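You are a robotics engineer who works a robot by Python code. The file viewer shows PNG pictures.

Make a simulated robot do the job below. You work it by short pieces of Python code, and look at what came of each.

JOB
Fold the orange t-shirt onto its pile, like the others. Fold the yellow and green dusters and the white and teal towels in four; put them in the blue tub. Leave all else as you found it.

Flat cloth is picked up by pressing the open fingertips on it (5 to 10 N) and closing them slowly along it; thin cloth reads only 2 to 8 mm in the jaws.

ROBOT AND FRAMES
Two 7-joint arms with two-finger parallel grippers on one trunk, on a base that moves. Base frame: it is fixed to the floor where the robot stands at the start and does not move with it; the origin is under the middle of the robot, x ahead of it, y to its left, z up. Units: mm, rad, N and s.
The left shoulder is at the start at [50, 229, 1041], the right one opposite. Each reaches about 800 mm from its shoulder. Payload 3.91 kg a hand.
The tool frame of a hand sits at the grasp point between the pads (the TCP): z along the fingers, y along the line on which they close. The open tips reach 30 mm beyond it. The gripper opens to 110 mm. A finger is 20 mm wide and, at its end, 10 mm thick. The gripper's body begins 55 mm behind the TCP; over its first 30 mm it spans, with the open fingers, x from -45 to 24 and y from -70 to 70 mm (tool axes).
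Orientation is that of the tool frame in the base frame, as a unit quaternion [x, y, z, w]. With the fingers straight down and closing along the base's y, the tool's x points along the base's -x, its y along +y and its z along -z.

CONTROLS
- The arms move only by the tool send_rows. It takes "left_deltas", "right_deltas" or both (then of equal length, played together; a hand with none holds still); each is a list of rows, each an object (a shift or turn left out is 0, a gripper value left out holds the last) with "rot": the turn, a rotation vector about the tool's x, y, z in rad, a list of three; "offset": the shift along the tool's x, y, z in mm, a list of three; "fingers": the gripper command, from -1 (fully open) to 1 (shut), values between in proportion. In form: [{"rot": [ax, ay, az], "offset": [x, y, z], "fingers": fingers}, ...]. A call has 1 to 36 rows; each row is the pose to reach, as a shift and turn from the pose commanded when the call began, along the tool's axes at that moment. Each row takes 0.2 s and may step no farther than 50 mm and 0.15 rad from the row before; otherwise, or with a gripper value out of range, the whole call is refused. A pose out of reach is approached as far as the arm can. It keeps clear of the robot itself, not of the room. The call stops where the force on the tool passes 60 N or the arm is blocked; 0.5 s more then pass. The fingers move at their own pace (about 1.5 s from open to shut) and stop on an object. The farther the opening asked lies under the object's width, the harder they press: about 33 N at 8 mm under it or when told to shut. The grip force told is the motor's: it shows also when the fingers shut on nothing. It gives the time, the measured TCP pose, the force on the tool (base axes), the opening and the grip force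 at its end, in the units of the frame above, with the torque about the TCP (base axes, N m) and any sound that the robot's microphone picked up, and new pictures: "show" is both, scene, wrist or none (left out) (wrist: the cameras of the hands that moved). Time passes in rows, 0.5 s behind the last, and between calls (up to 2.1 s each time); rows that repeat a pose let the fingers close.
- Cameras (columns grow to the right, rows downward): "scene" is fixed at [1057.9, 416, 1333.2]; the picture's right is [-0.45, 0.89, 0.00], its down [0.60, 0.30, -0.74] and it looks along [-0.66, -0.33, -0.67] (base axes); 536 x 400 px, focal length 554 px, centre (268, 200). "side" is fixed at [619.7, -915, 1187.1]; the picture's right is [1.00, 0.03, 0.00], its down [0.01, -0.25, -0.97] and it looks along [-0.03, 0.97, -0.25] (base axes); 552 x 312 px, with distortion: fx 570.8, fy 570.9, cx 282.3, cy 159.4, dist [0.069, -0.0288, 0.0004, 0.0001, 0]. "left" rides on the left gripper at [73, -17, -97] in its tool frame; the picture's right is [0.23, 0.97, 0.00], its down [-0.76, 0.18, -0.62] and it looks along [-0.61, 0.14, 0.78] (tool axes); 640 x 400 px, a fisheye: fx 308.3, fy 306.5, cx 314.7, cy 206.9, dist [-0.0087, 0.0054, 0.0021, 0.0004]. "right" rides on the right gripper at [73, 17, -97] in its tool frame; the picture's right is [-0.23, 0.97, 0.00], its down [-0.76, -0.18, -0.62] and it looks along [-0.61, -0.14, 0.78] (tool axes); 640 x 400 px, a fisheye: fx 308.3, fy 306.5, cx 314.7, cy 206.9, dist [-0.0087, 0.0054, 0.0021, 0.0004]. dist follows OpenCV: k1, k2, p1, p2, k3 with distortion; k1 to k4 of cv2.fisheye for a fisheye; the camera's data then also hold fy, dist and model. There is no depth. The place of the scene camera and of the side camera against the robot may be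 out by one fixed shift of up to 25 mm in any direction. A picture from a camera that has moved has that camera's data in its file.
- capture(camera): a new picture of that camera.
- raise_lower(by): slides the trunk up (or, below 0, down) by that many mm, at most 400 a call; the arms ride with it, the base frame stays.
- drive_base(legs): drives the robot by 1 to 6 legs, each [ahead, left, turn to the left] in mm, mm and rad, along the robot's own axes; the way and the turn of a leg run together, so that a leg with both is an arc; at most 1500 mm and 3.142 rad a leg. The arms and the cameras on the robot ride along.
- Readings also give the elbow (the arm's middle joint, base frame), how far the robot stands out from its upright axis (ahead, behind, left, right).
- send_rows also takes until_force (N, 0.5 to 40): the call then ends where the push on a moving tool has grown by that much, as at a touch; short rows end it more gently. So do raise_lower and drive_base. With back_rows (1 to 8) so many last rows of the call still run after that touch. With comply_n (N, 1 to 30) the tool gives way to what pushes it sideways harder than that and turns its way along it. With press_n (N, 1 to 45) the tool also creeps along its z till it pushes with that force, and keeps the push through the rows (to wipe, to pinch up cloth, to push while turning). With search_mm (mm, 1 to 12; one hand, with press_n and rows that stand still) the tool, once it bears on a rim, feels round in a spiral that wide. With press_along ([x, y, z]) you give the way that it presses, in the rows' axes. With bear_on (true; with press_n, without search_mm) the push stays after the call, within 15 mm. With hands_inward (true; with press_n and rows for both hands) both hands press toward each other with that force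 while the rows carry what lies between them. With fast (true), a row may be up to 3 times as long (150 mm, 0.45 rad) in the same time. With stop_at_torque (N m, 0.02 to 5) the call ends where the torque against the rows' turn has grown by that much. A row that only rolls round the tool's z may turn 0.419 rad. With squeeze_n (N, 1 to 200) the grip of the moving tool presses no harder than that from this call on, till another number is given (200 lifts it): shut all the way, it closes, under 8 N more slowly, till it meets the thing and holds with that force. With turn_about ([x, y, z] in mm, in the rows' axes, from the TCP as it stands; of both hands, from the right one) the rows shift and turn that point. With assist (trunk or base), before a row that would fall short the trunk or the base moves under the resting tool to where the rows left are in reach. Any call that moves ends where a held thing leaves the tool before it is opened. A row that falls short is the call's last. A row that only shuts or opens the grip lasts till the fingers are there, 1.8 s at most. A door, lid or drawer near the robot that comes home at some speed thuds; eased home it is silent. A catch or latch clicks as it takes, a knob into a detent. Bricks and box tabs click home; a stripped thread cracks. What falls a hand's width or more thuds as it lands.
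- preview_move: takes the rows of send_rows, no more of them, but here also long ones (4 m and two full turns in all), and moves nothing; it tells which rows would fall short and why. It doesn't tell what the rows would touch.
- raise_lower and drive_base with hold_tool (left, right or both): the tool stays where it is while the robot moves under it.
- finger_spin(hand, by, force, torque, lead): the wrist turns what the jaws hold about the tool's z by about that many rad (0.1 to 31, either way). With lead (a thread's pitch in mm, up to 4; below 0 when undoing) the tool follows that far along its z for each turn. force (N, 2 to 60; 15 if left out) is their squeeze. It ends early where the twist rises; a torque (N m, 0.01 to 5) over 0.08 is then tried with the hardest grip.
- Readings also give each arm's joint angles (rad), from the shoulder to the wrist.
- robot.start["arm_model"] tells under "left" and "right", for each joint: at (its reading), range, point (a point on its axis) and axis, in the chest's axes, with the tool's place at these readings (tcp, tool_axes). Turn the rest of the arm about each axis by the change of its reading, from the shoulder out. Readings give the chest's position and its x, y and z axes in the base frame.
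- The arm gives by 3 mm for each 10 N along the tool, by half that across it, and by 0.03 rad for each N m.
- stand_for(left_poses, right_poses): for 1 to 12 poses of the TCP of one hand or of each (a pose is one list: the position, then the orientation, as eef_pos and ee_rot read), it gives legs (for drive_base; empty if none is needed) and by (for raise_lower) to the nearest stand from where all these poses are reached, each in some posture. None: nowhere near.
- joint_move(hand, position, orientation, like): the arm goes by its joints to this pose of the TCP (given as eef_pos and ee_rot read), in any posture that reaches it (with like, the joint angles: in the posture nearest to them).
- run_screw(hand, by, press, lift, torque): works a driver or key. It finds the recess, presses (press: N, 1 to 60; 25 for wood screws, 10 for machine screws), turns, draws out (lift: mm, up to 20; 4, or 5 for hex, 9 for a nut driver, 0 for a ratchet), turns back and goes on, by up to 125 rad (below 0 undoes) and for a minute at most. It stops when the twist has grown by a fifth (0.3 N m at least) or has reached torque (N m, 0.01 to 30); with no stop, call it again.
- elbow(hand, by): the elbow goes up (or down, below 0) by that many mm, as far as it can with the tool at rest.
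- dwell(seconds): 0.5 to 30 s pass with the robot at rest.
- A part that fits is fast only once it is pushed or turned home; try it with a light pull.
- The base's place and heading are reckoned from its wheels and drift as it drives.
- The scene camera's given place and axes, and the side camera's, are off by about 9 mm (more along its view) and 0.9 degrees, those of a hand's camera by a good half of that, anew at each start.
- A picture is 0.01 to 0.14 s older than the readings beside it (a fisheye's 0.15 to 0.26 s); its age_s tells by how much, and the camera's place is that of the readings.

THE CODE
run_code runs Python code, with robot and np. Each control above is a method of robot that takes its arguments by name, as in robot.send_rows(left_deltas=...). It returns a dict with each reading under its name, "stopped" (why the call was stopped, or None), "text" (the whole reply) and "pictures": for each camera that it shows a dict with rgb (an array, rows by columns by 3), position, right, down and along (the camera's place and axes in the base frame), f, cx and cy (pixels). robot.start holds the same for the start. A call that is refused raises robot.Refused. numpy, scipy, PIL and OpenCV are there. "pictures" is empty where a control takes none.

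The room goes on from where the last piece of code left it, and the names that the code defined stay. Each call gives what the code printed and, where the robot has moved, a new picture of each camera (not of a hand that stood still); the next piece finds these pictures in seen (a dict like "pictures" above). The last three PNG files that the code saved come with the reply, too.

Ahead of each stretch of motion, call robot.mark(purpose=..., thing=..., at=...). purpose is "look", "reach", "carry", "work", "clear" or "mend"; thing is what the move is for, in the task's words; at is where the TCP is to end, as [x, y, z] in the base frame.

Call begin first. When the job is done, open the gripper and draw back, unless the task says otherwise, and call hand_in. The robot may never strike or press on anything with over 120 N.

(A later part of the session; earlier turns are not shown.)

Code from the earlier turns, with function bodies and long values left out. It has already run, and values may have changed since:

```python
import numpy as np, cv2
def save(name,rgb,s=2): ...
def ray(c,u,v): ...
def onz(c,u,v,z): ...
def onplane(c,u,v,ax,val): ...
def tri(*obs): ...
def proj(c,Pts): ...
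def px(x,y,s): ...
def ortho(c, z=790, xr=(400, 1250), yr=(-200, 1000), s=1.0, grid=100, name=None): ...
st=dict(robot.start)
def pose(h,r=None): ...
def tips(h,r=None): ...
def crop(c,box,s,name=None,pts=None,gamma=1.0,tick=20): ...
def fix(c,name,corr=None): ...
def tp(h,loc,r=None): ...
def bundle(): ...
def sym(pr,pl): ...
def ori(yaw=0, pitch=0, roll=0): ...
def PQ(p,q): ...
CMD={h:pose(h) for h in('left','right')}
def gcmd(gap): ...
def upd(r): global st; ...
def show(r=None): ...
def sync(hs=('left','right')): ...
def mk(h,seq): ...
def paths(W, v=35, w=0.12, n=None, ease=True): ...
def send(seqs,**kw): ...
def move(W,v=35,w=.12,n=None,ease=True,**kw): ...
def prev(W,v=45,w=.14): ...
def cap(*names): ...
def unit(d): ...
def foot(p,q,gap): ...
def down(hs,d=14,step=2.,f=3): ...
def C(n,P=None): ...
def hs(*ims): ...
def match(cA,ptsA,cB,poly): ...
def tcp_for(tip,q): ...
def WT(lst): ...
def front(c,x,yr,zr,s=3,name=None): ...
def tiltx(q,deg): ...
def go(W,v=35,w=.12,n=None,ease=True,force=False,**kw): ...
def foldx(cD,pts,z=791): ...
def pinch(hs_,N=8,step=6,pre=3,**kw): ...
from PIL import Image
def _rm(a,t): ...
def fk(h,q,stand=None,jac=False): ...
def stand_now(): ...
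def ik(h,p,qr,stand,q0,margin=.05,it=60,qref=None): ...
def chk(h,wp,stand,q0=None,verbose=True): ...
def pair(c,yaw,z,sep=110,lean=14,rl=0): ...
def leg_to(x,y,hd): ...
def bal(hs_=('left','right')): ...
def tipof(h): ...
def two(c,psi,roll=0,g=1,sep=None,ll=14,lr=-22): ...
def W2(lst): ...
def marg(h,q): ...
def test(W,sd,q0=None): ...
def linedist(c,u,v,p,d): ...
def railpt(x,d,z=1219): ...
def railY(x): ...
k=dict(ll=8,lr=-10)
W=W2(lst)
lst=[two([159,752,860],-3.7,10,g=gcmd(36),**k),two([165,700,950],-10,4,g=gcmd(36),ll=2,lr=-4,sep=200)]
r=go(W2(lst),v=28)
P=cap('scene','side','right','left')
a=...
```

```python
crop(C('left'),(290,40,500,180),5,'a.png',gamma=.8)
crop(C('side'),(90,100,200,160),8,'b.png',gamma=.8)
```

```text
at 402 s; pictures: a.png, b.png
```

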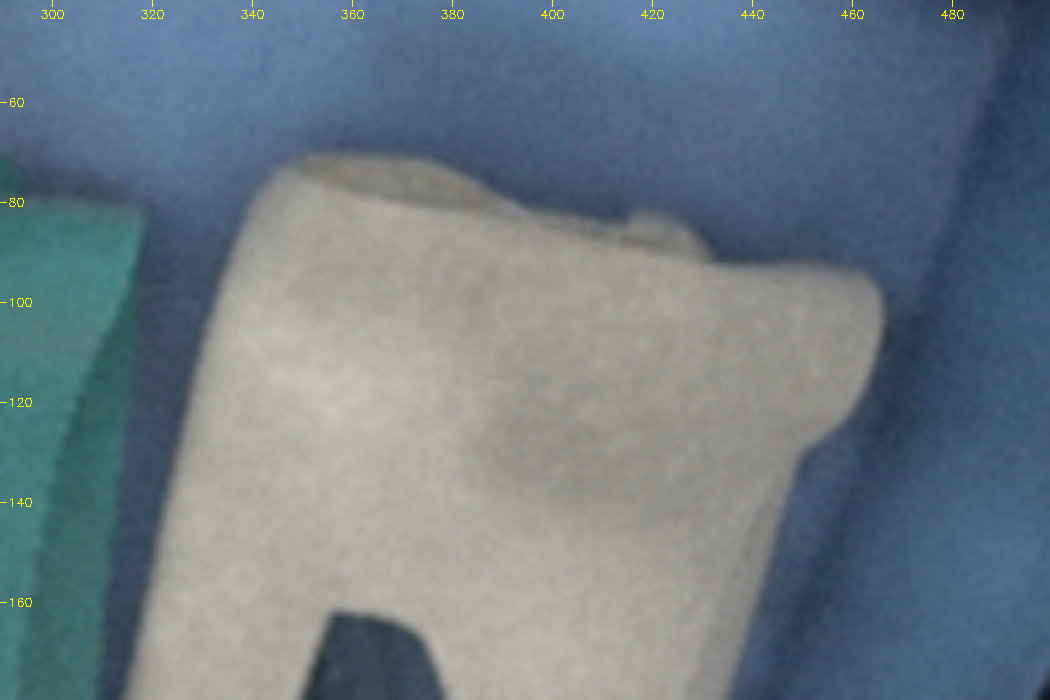

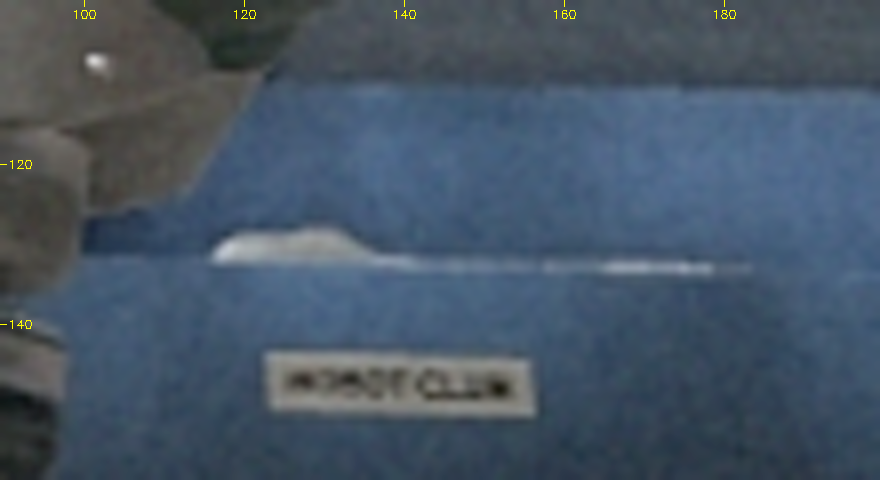

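```python
robot.mark(purpose='reach',thing='yellow duster',at=[800,630,815])
r=robot.drive_base(legs=[leg_to(330,222,31)]);upd(r);sync();show();print(stand_now(),tipof('left'),tipof('right'))
P=cap('scene','side','right','left')
a=hs(*[ortho(C(n,P),z=790,xr=(720,1020),yr=(440,720),s=2.5,grid=20) for n in('left','right')]);Image.fromarray(a).save('a.png')
crop(C('side',P),(340,135,440,185),10,'c.png',gamma=.8)
```

```text
t 408.7 stopped: stopped in leg 1: the robot was blocked (the scanner: something stands in the base's way); the commanded pose is now the measured one
left [554.1 643.5 979.5] F [0.6, 0.0, -0.3] gap 37.1 gf 0.1 elb [ 258.  733. 1221.] q [ 2.07  0.73 -2.01  1.88  1.85 -1.31 -0.54]
right [675.8 481.1 981.7] F [0.0, -0.8, 0.3] gap 36.5 gf 0.1 elb [ 772.  179. 1189.] q [ 1.85  0.4  -1.72  1.74 -1.38  1.41 -0.24]
(305.0, 236.3, np.float64(37.94483384367283), 1111.6) [556.51319011 644.03060205 949.60192356] [676.11642569 484.02231605 951.84434821]
at 409 s; pictures: scene, right, left, side, a.png, c.png
```

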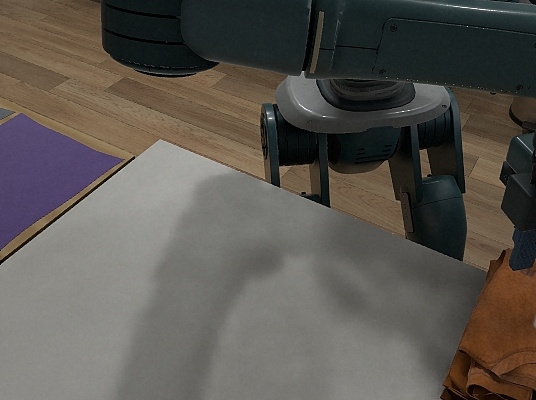

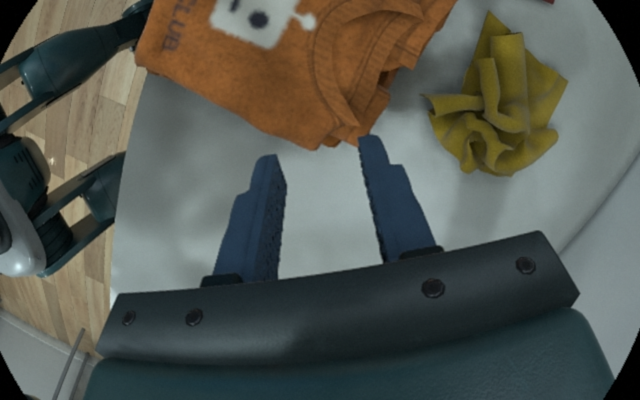

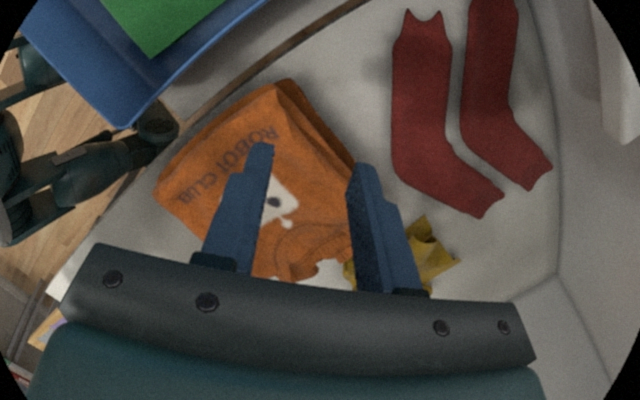

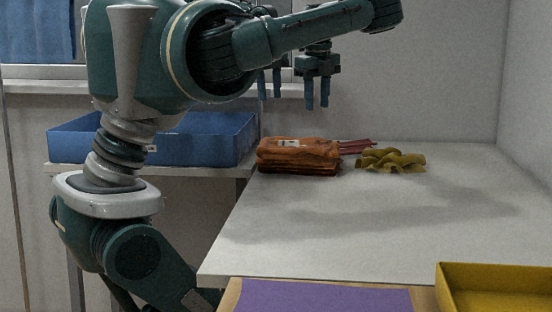

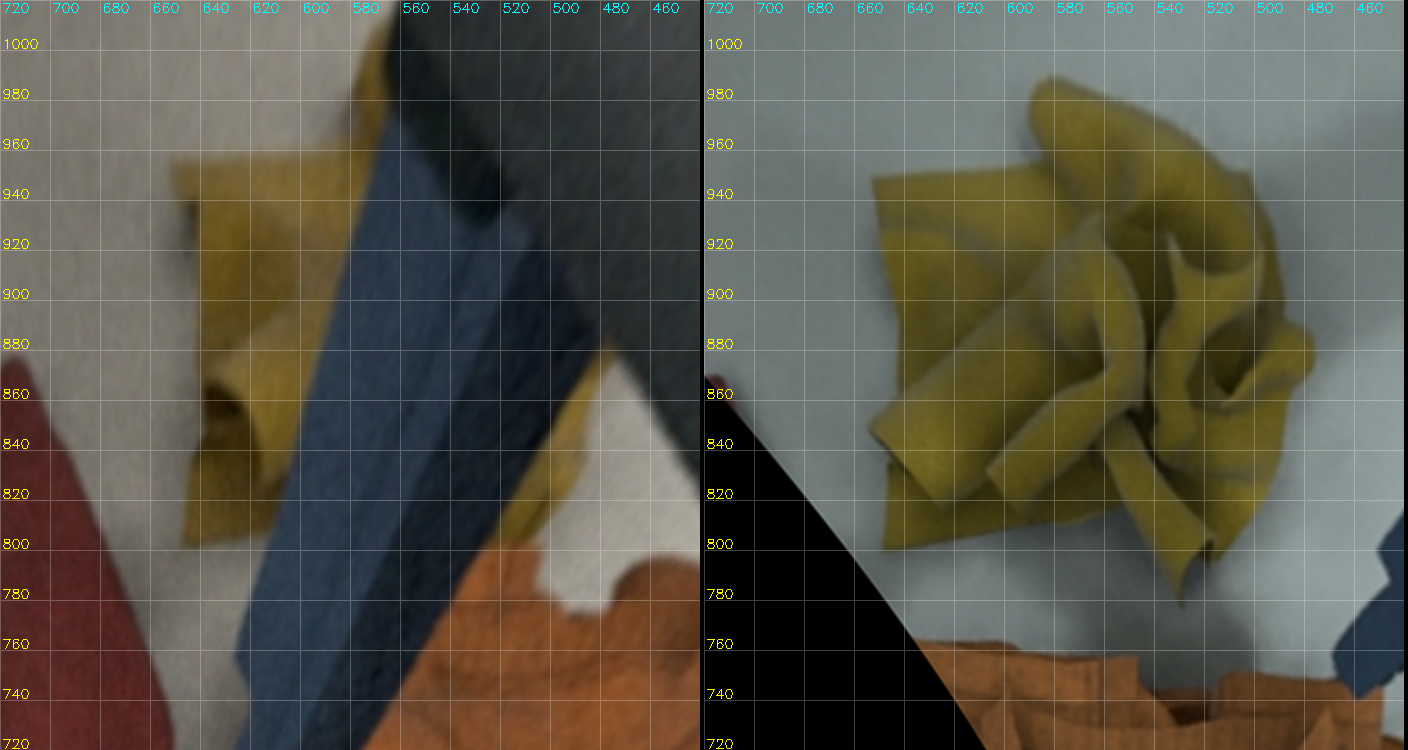

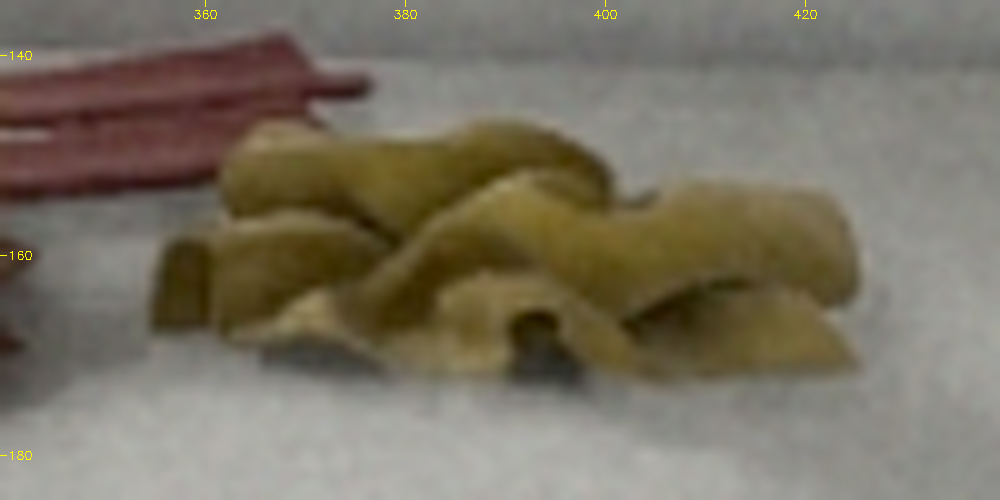

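```python
robot.mark(purpose='reach',thing='yellow duster',at=[797,527,820])
W={'right':WT([((745,505,915),ori(10,0,0),gcmd(38)),((792,522,850),ori(30,0,0),gcmd(38))])}
print(test(W,stand_now(),{h:st[h+'_joint angles'] for h in W}))
r=go(W,v=30,w=.12);show()
P0=P;P=cap('side','right','left')
p,q=pose('right')
crop(C('right',P),(160,0,480,280),3.5,'a.png',pts=np.array(foot(p-[0,0,64],q,38)),gamma=.8)
a=hs(*[ortho(C('right',Q),z=790,xr=(740,900),yr=(460,660),s=3.5,grid=20) for Q in(P0,P)]);Image.fromarray(a).save('b.png')
```

```text
[('r', 0, np.float64(0.51))]
t 412.0 stopped: None
left [554.1 643.4 979.6] F [0.5, 0.2, -0.1] gap 37.1 gf 0.1 elb [ 258.  733. 1221.] q [ 2.07  0.73 -2.01  1.88  1.85 -1.31 -0.54]
right [791.9 522.2 880.4] F [0.1, -0.8, 0.2] gap 36.5 gf 0.0 elb [ 763.  226. 1110.] q [ 1.58  0.26 -1.73  1.14 -1.5   1.43 -2.13]
at 412 s; pictures: scene, right, side, a.png, b.png
```

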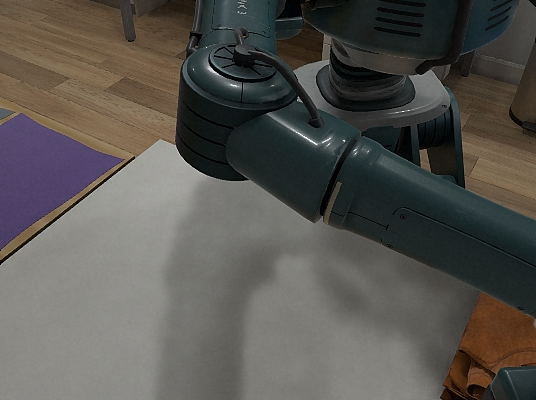

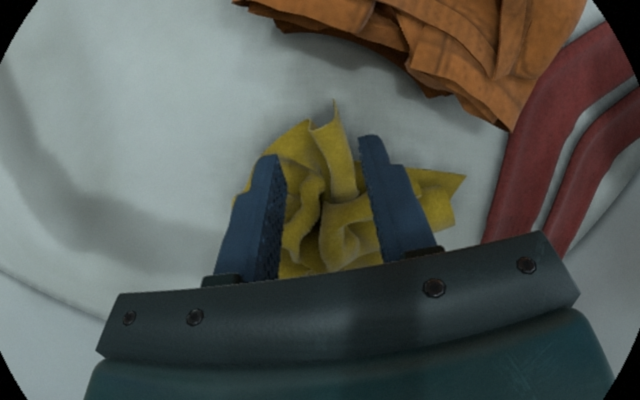

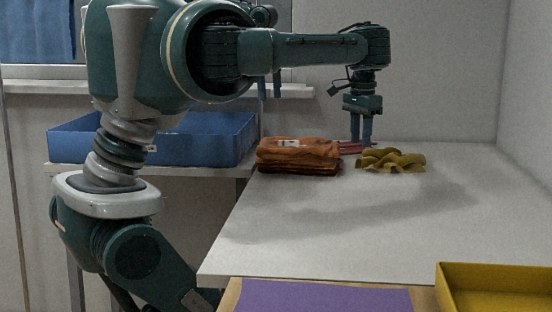

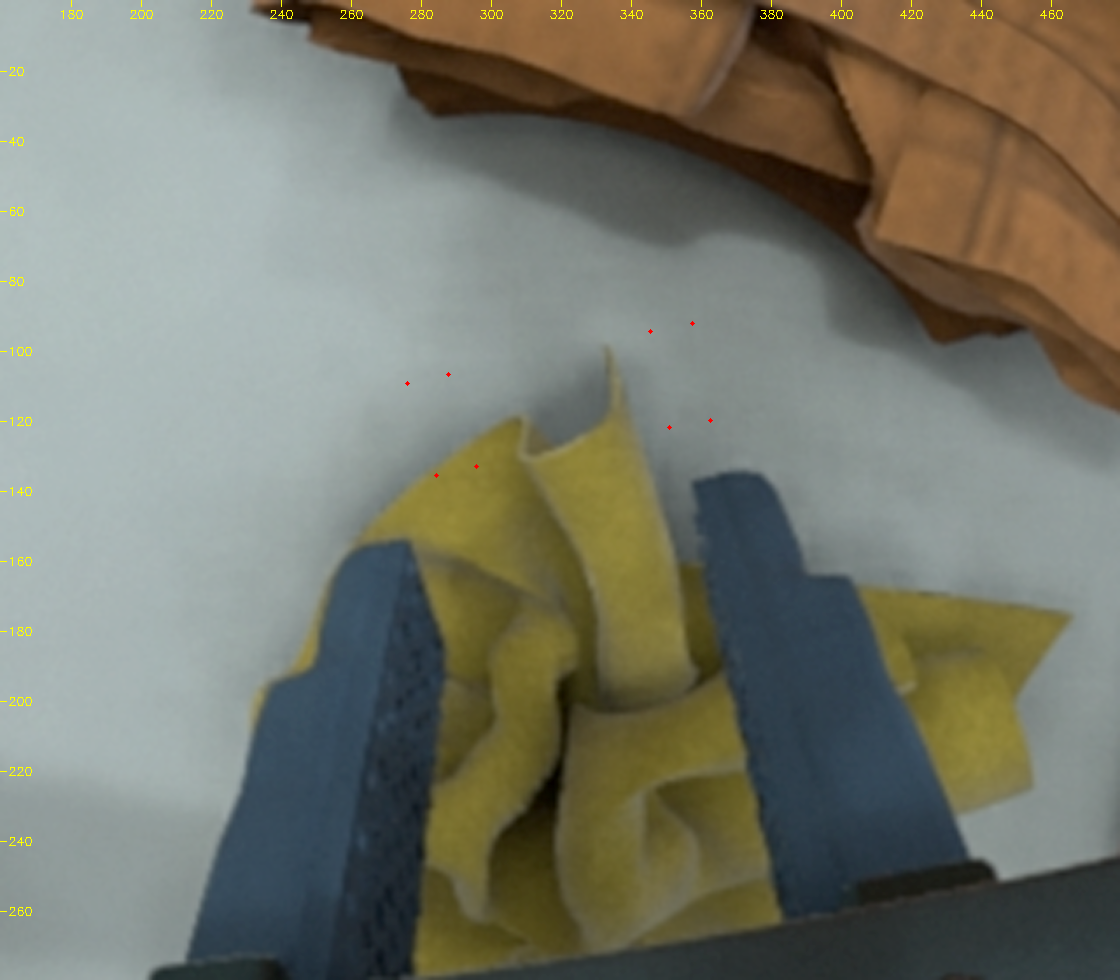

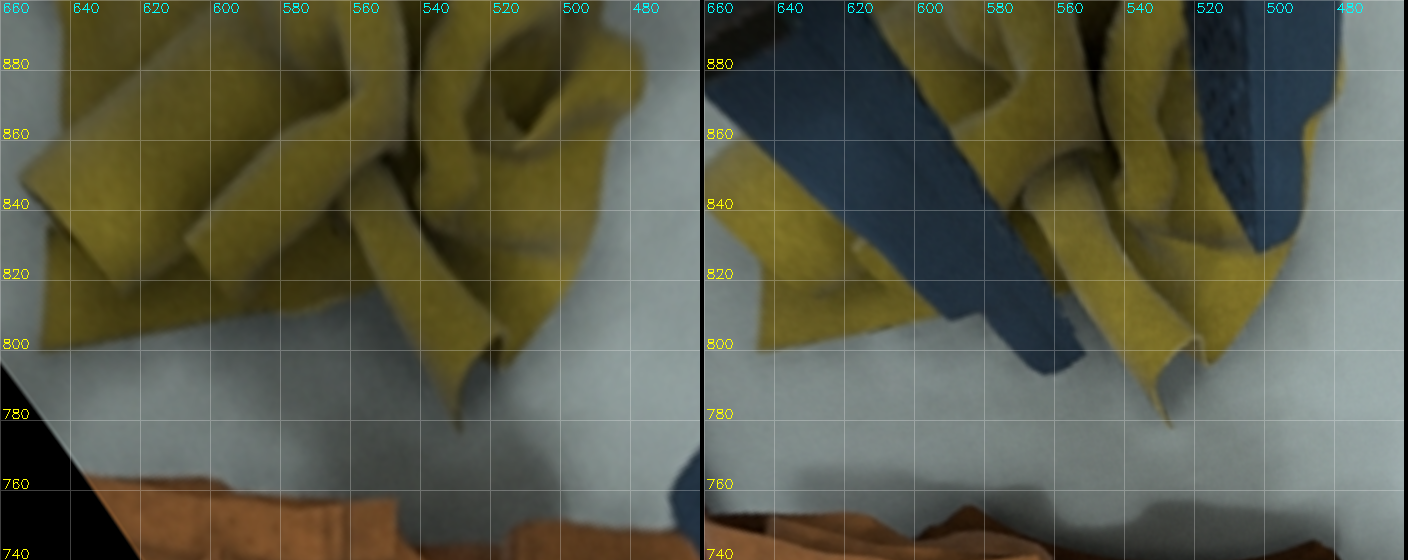

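```python
W={'right':WT([((796,526,815),ori(32,0,0),gcmd(32)),((797,526,789),ori(32,0,0),gcmd(32))])}
r=go(W,v=16)
robot.mark(purpose='work',thing='yellow duster',at=[797,526,819])
r=send({'right':[(CMD['right'][0],CMD['right'][1],1.)]});show()
P=cap('side','right')
crop(C('right',P),(160,0,480,280),3.5,'a.png',gamma=.8)
```

```text
t 414.1 stopped: None
left [554.1 643.4 979.5] F [0.6, 0.1, -0.3] gap 37.1 gf 0.0 elb [ 258.  733. 1221.] q [ 2.07  0.73 -2.01  1.88  1.85 -1.31 -0.54]
right [797.1 526.  818.8] F [0.0, -0.8, 0.2] gap 2.6 gf 33.3 elb [ 755.  236. 1077.] q [ 1.47  0.22 -1.76  1.05 -1.56  1.34 -2.2 ]
at 414 s; pictures: scene, right, side, a.png
```

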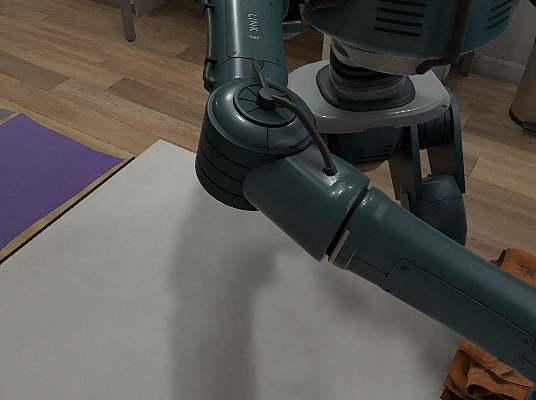

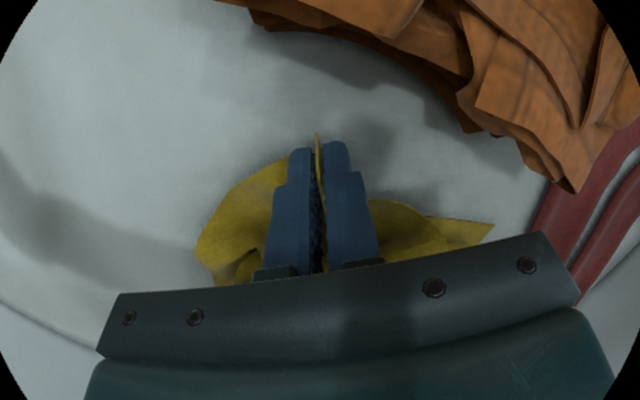

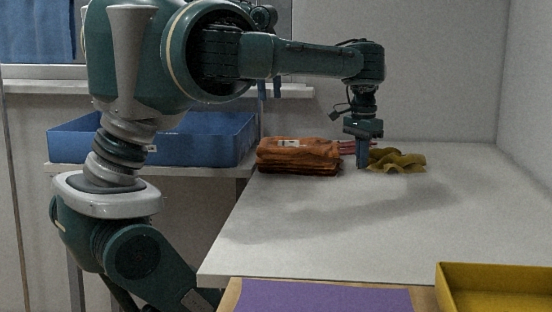

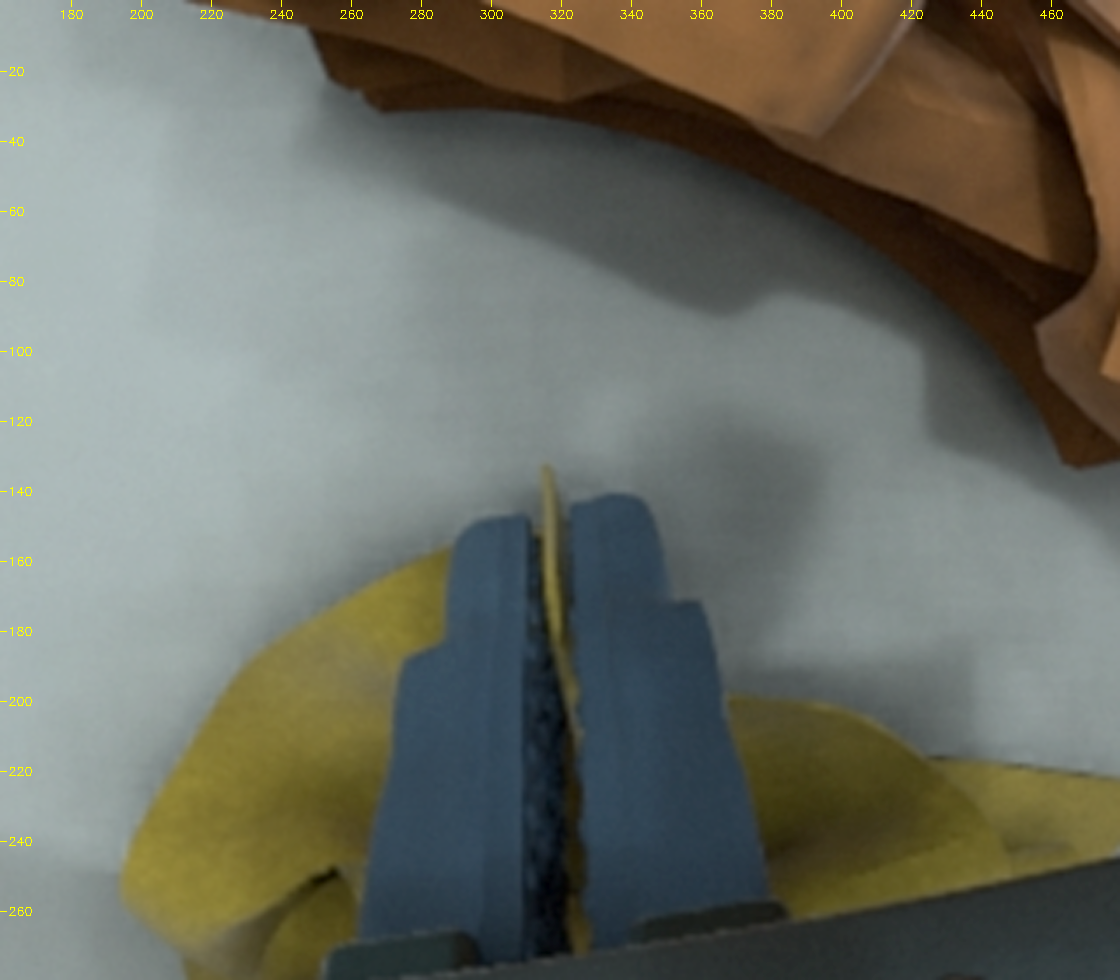

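```python
robot.mark(purpose='carry',thing='yellow duster',at=[655,95,845])
r=go({'right':WT([((797,500,820),ori(40,0,0),1)])},v=20)
r=robot.drive_base(legs=[leg_to(268,222,10)]);upd(r);sync();show();print(stand_now(),tipof('left'),tipof('right'))
P=cap('scene','side','right','left')
a=hs(*[ortho(C(n,P),z=790,xr=(700,1080),yr=(130,560),s=1.5,grid=50) for n in('left','right','scene')]);Image.fromarray(a).save('a.png')
```

```text
t 417.4 stopped: None
left [681.  461.  979.7] F [0.7, -0.1, 0.1] gap 37.1 gf 0.1 elb [ 463.  682. 1220.] q [ 2.07  0.73 -2.01  1.88  1.85 -1.31 -0.54]
right [826.1 219.1 850.3] F [-0.4, -0.6, 0.4] gap 2.6 gf 33.2 elb [ 664.  -27. 1101.] q [ 1.55  0.33 -1.78  1.23 -1.52  1.36 -2.28]
(267.9, 221.8, np.float64(9.508475300067543), 1111.2) [683.389737   460.27860054 949.80403472] [826.21939654 219.11199965 820.30023999]
at 417 s; pictures: scene, right, left, side, a.png
```

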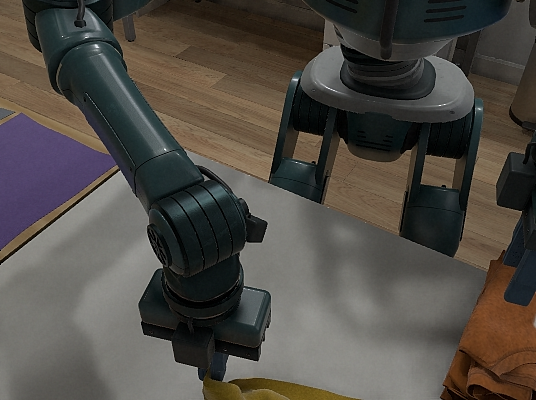

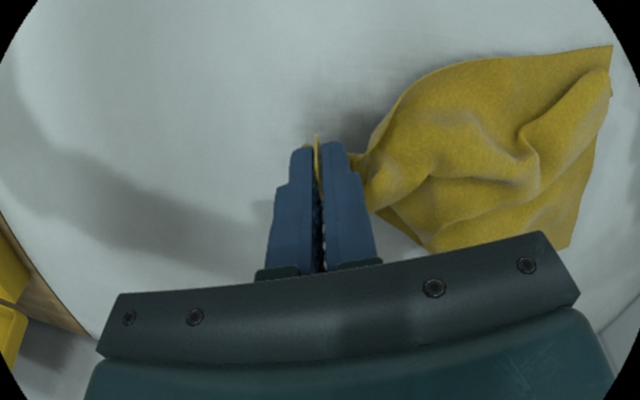

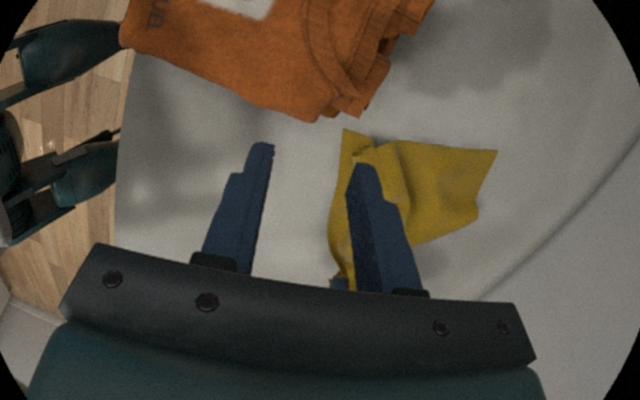

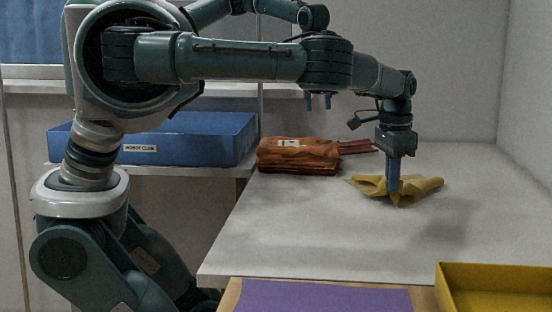

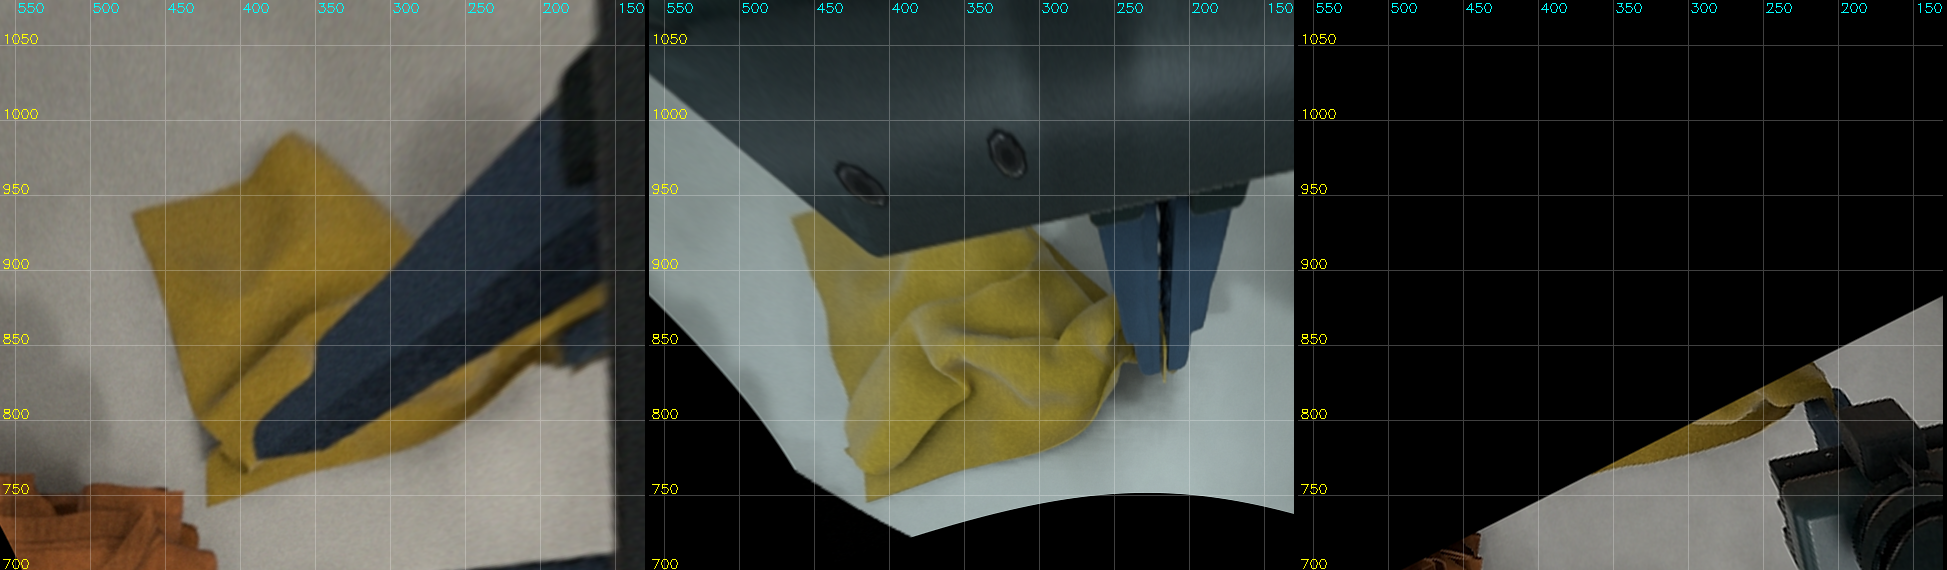

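```python
robot.mark(purpose='reach',thing='yellow duster',at=[700,290,880])
g=gcmd(36)
W={'right':WT([((790,160,818),ori(28,0,0),1),((742,85,812),ori(40,0,0),1)]),
   'left':WT([((690,400,925),ori(-85,2,0),g),((695,315,865),ori(-90,0,0),g)])}
print(test(W,stand_now(),{h:st[h+'_joint angles'] for h in W}))
r=go(W,v=25);show()
P=cap('scene','side','right','left')
a=hs(*[ortho(C(n,P),z=787,xr=(600,980),yr=(20,420),s=1.6,grid=50) for n in('left','right','scene')]);Image.fromarray(a).save('a.png')
```

```text
[('r', 0, np.float64(0.33)), ('l', 0, np.float64(0.56))]
t 419.6 stopped: None
left [694.6 315.2 894.7] F [0.7, 0.3, -0.3] gap 37.1 gf 0.1 elb [ 560.  563. 1189.] q [ 1.86  0.25 -2.    1.67  1.83 -1.2  -0.43]
right [741.4  84.7 841.7] F [-0.5, -0.8, 0.1] gap 2.6 gf 32.8 elb [ 609. -175. 1108.] q [ 1.58  0.84 -1.84  1.84 -1.64  1.32 -2.67]
at 420 s; pictures: scene, right, left, side, a.png
```

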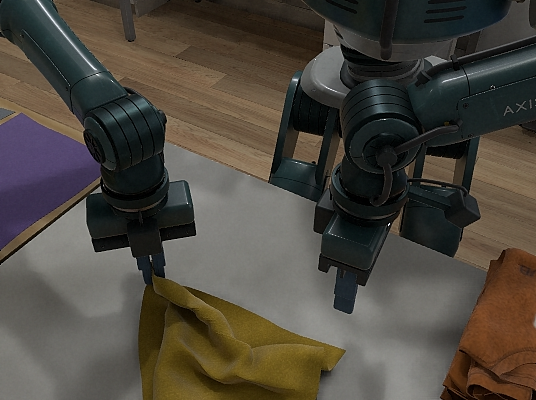

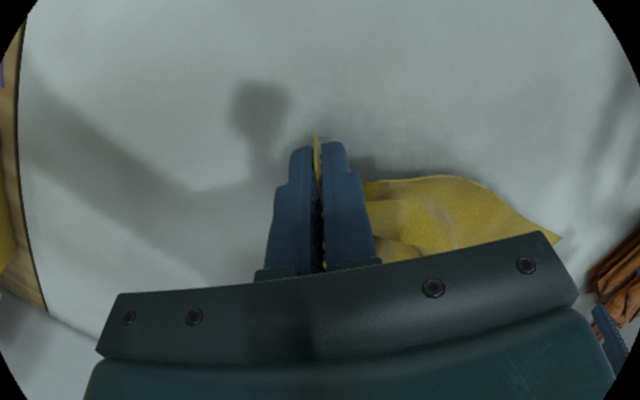

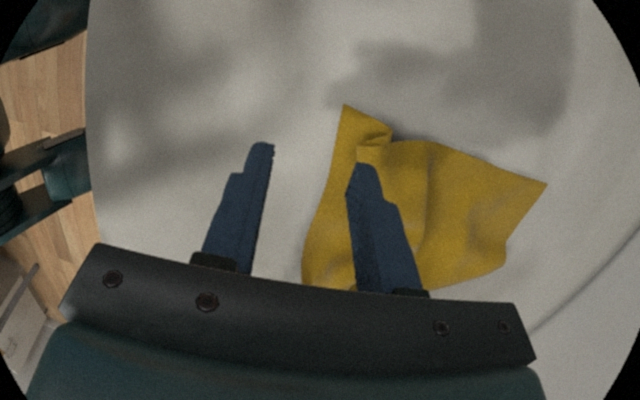

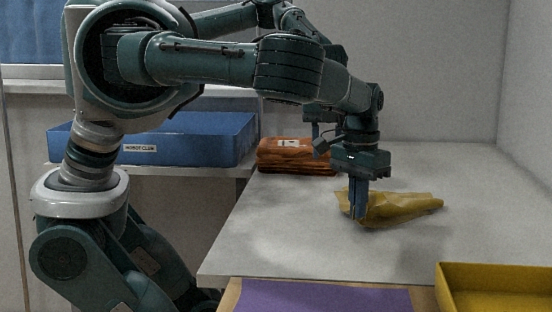

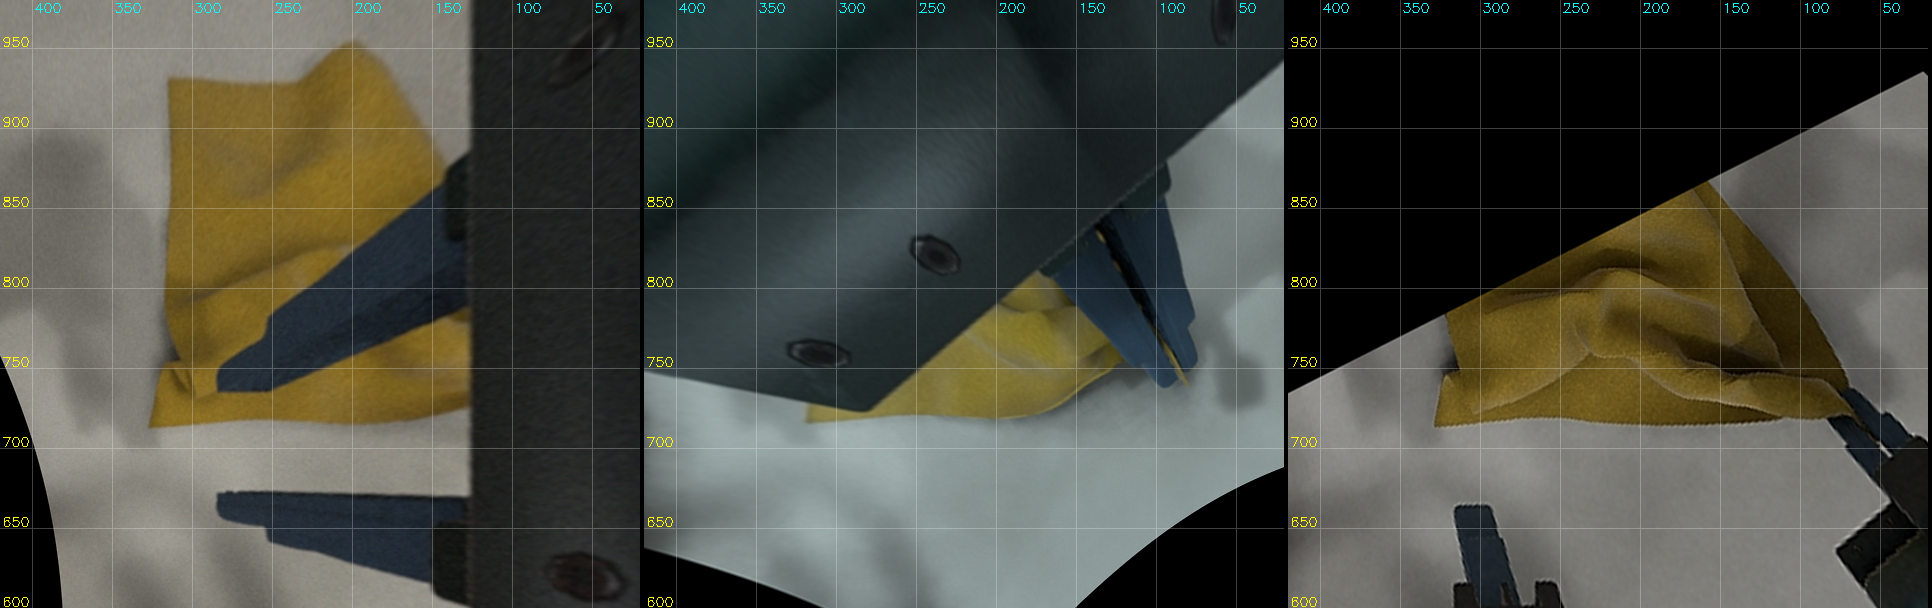

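```python
robot.mark(purpose='reach',thing='yellow duster',at=[721,297,815])
g=gcmd(34)
W={'left':WT([((705,305,840),ori(-35,0,0),g),((719,298,812),ori(0,0,0),g)])}
r=go(W,v=20,w=.13)
P=cap('scene','left');p,q=pose('left')
crop(C('left',P),(180,20,460,260),3.5,'a.png',pts=np.array(foot(p-[0,0,28],q,34)),gamma=.8)
crop(C('scene',P),(270,300,380,400),7,'b.png',pts=np.array(foot(p-[0,0,28],q,34)),gamma=.8)
```

```text
at 423 s; pictures: scene, left, side, a.png, b.png
```

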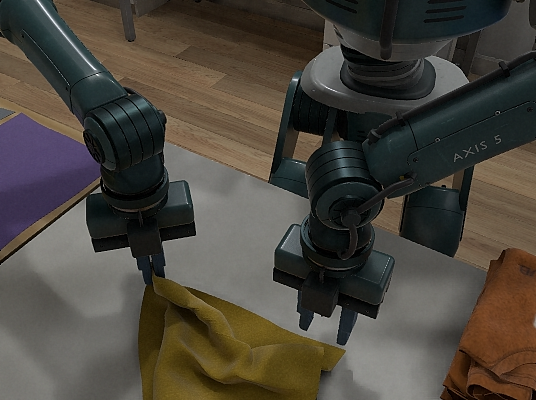

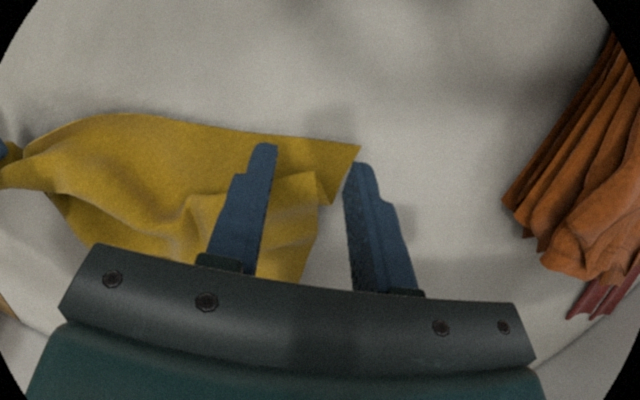

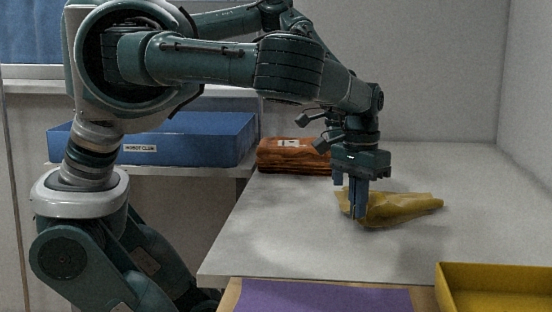

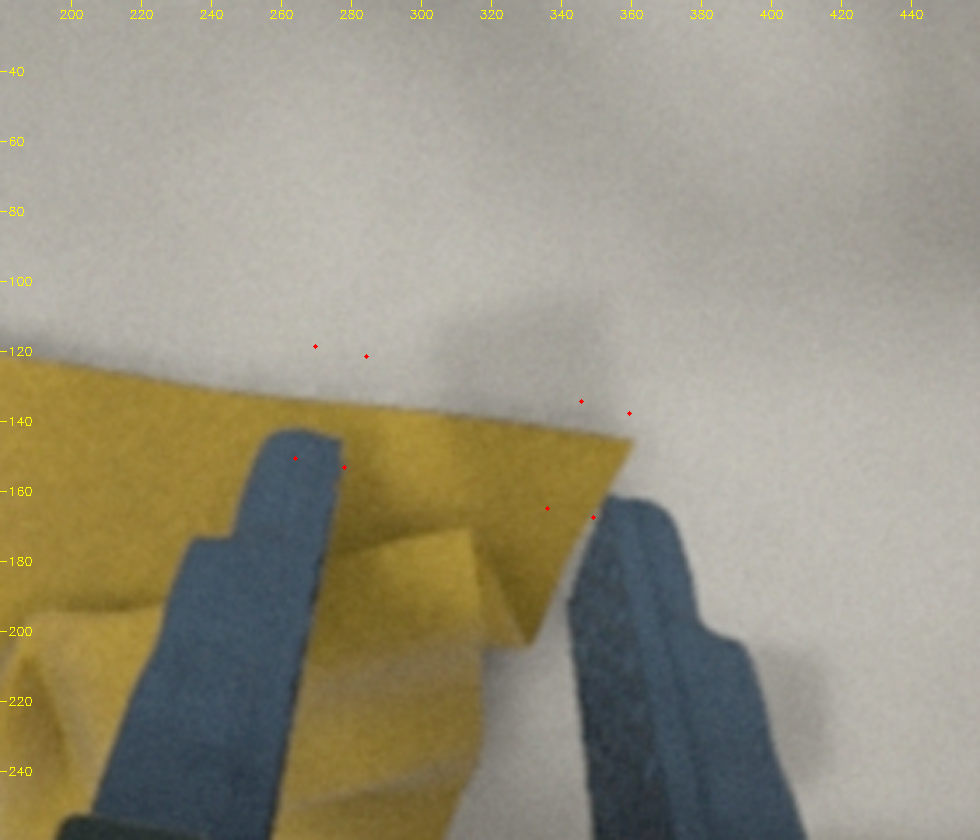

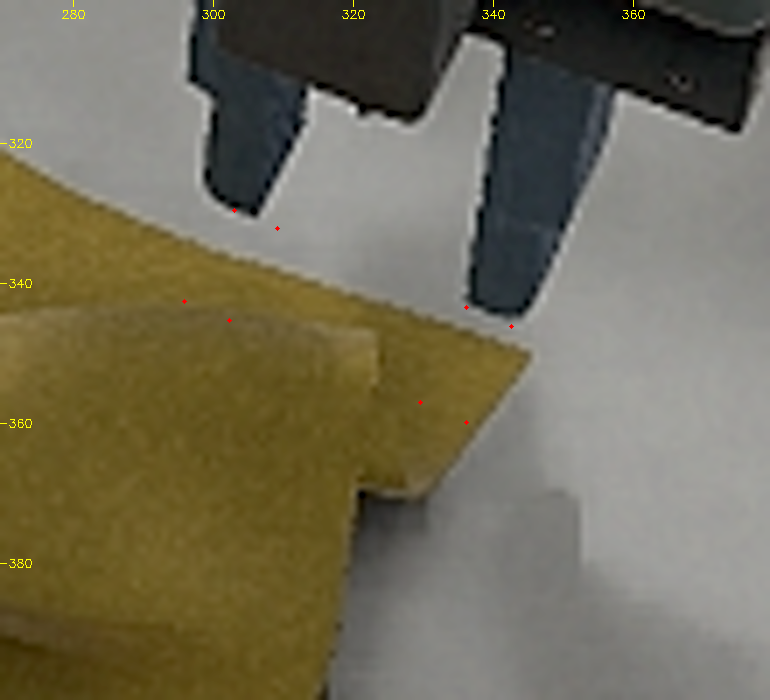

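```python
r=go({'left':WT([((723,296,800),ori(0,0,0),g),((723.5,296,790),ori(0,0,0),g)])},v=12)
r=down(['left'],d=10);show()
robot.mark(purpose='work',thing='yellow duster',at=[723,296,814])
r=pinch(['left'],N=8);show()
P=cap('scene','left');crop(C('left',P),(180,20,460,260),3.5,'a.png',gamma=.8)
```

```text
t 425.4 stopped: stopped in row 5 (left hand): the force on the tool changed by as much as was asked; the commanded pose now lies on the row's line, as far along as the tool got
left [722.9 295.9 814.2] F [0.4, 0.2, 0.9] gap 33.9 gf 0.2 elb [ 581.  512. 1158.] q [ 1.76  0.07 -2.18  1.45  1.87 -1.01  1.07]
right [741.5  84.8 841.7] F [-0.5, -0.6, 0.1] gap 2.6 gf 32.7 elb [ 609. -174. 1108.] q [ 1.58  0.84 -1.84  1.84 -1.64  1.32 -2.66]
t 428.7 stopped: None
left [723.7 294.8 813.8] F [0.4, -0.3, 7.9] gap 2.9 gf 33.1 elb [ 582.  511. 1156.] q [ 1.75  0.07 -2.18  1.44  1.87 -1.02  1.06]
right [741.1  85.1 841.9] F [-0.4, 0.3, -0.1] gap 2.6 gf 32.6 elb [ 609. -174. 1108.] q [ 1.58  0.84 -1.84  1.84 -1.64  1.32 -2.67]
at 429 s; pictures: scene, left, side, a.png
```

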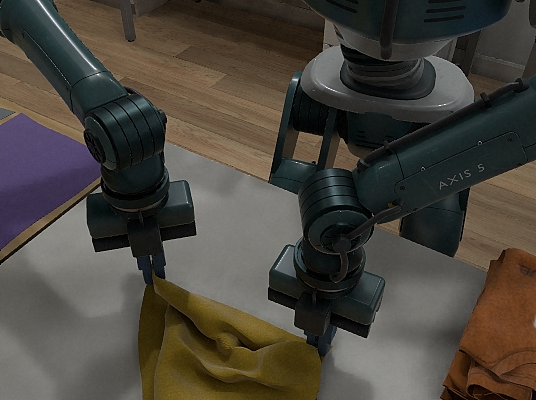

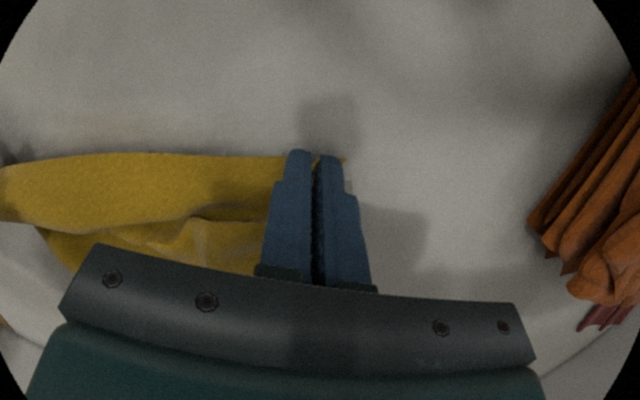

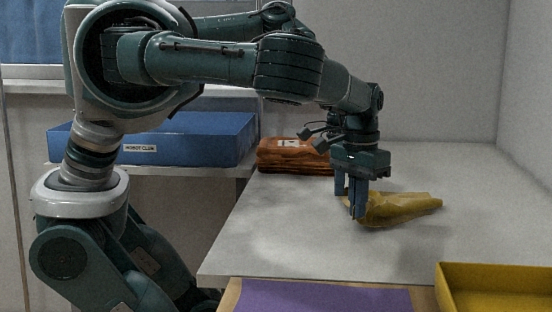

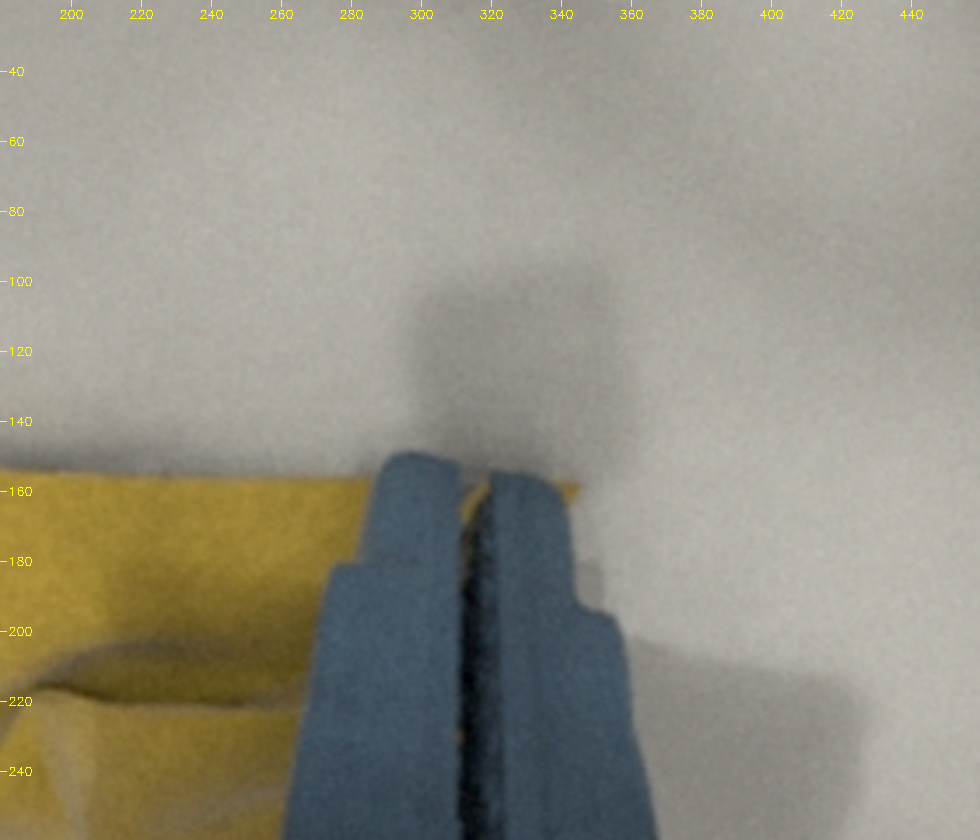

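```python
robot.mark(purpose='carry',thing='yellow duster',at=[800,335,1110])
def yl(c,sep,t,yr,g=1,psi=0):
    c=np.array(c,float);d=np.array([-np.sin(np.radians(psi)),np.cos(np.radians(psi)),0])
    return (c+d*sep/2,tiltx(ori(0,0,0),t),g),(c-d*sep/2,tiltx(ori(yr,0,0),t),g)
lst=[yl([737,192,840],211,3,38,psi=4),yl([775,212,960],213,10,32,psi=1),yl([805,228,1085],215,16,26)]
W=W2(lst);print(test(W,stand_now(),{h:st[h+'_joint angles'] for h in W}))
r=go(W,v=28);show()
P=cap('scene','side','right','left')
crop(C('side',P),(330,20,450,200),5,'c.png',gamma=.8)
```

```text
[('l', 0, np.float64(0.43)), ('r', 0, np.float64(0.33))]
t 431.8 stopped: None
left [ 795.9  336.1 1113. ] F [0.8, -4.0, -0.2] gap 2.9 gf 32.8 elb [ 523.  541. 1285.] q [ 2.19  0.2  -1.92  1.28  2.01 -1.37  0.82]
right [ 795.2  120.9 1115. ] F [0.0, 3.0, -0.4] gap 2.6 gf 33.2 elb [ 609. -137. 1220.] q [ 2.01  0.69 -1.59  1.64 -1.46  1.69 -2.48]
at 432 s; pictures: scene, right, left, side, c.png
```

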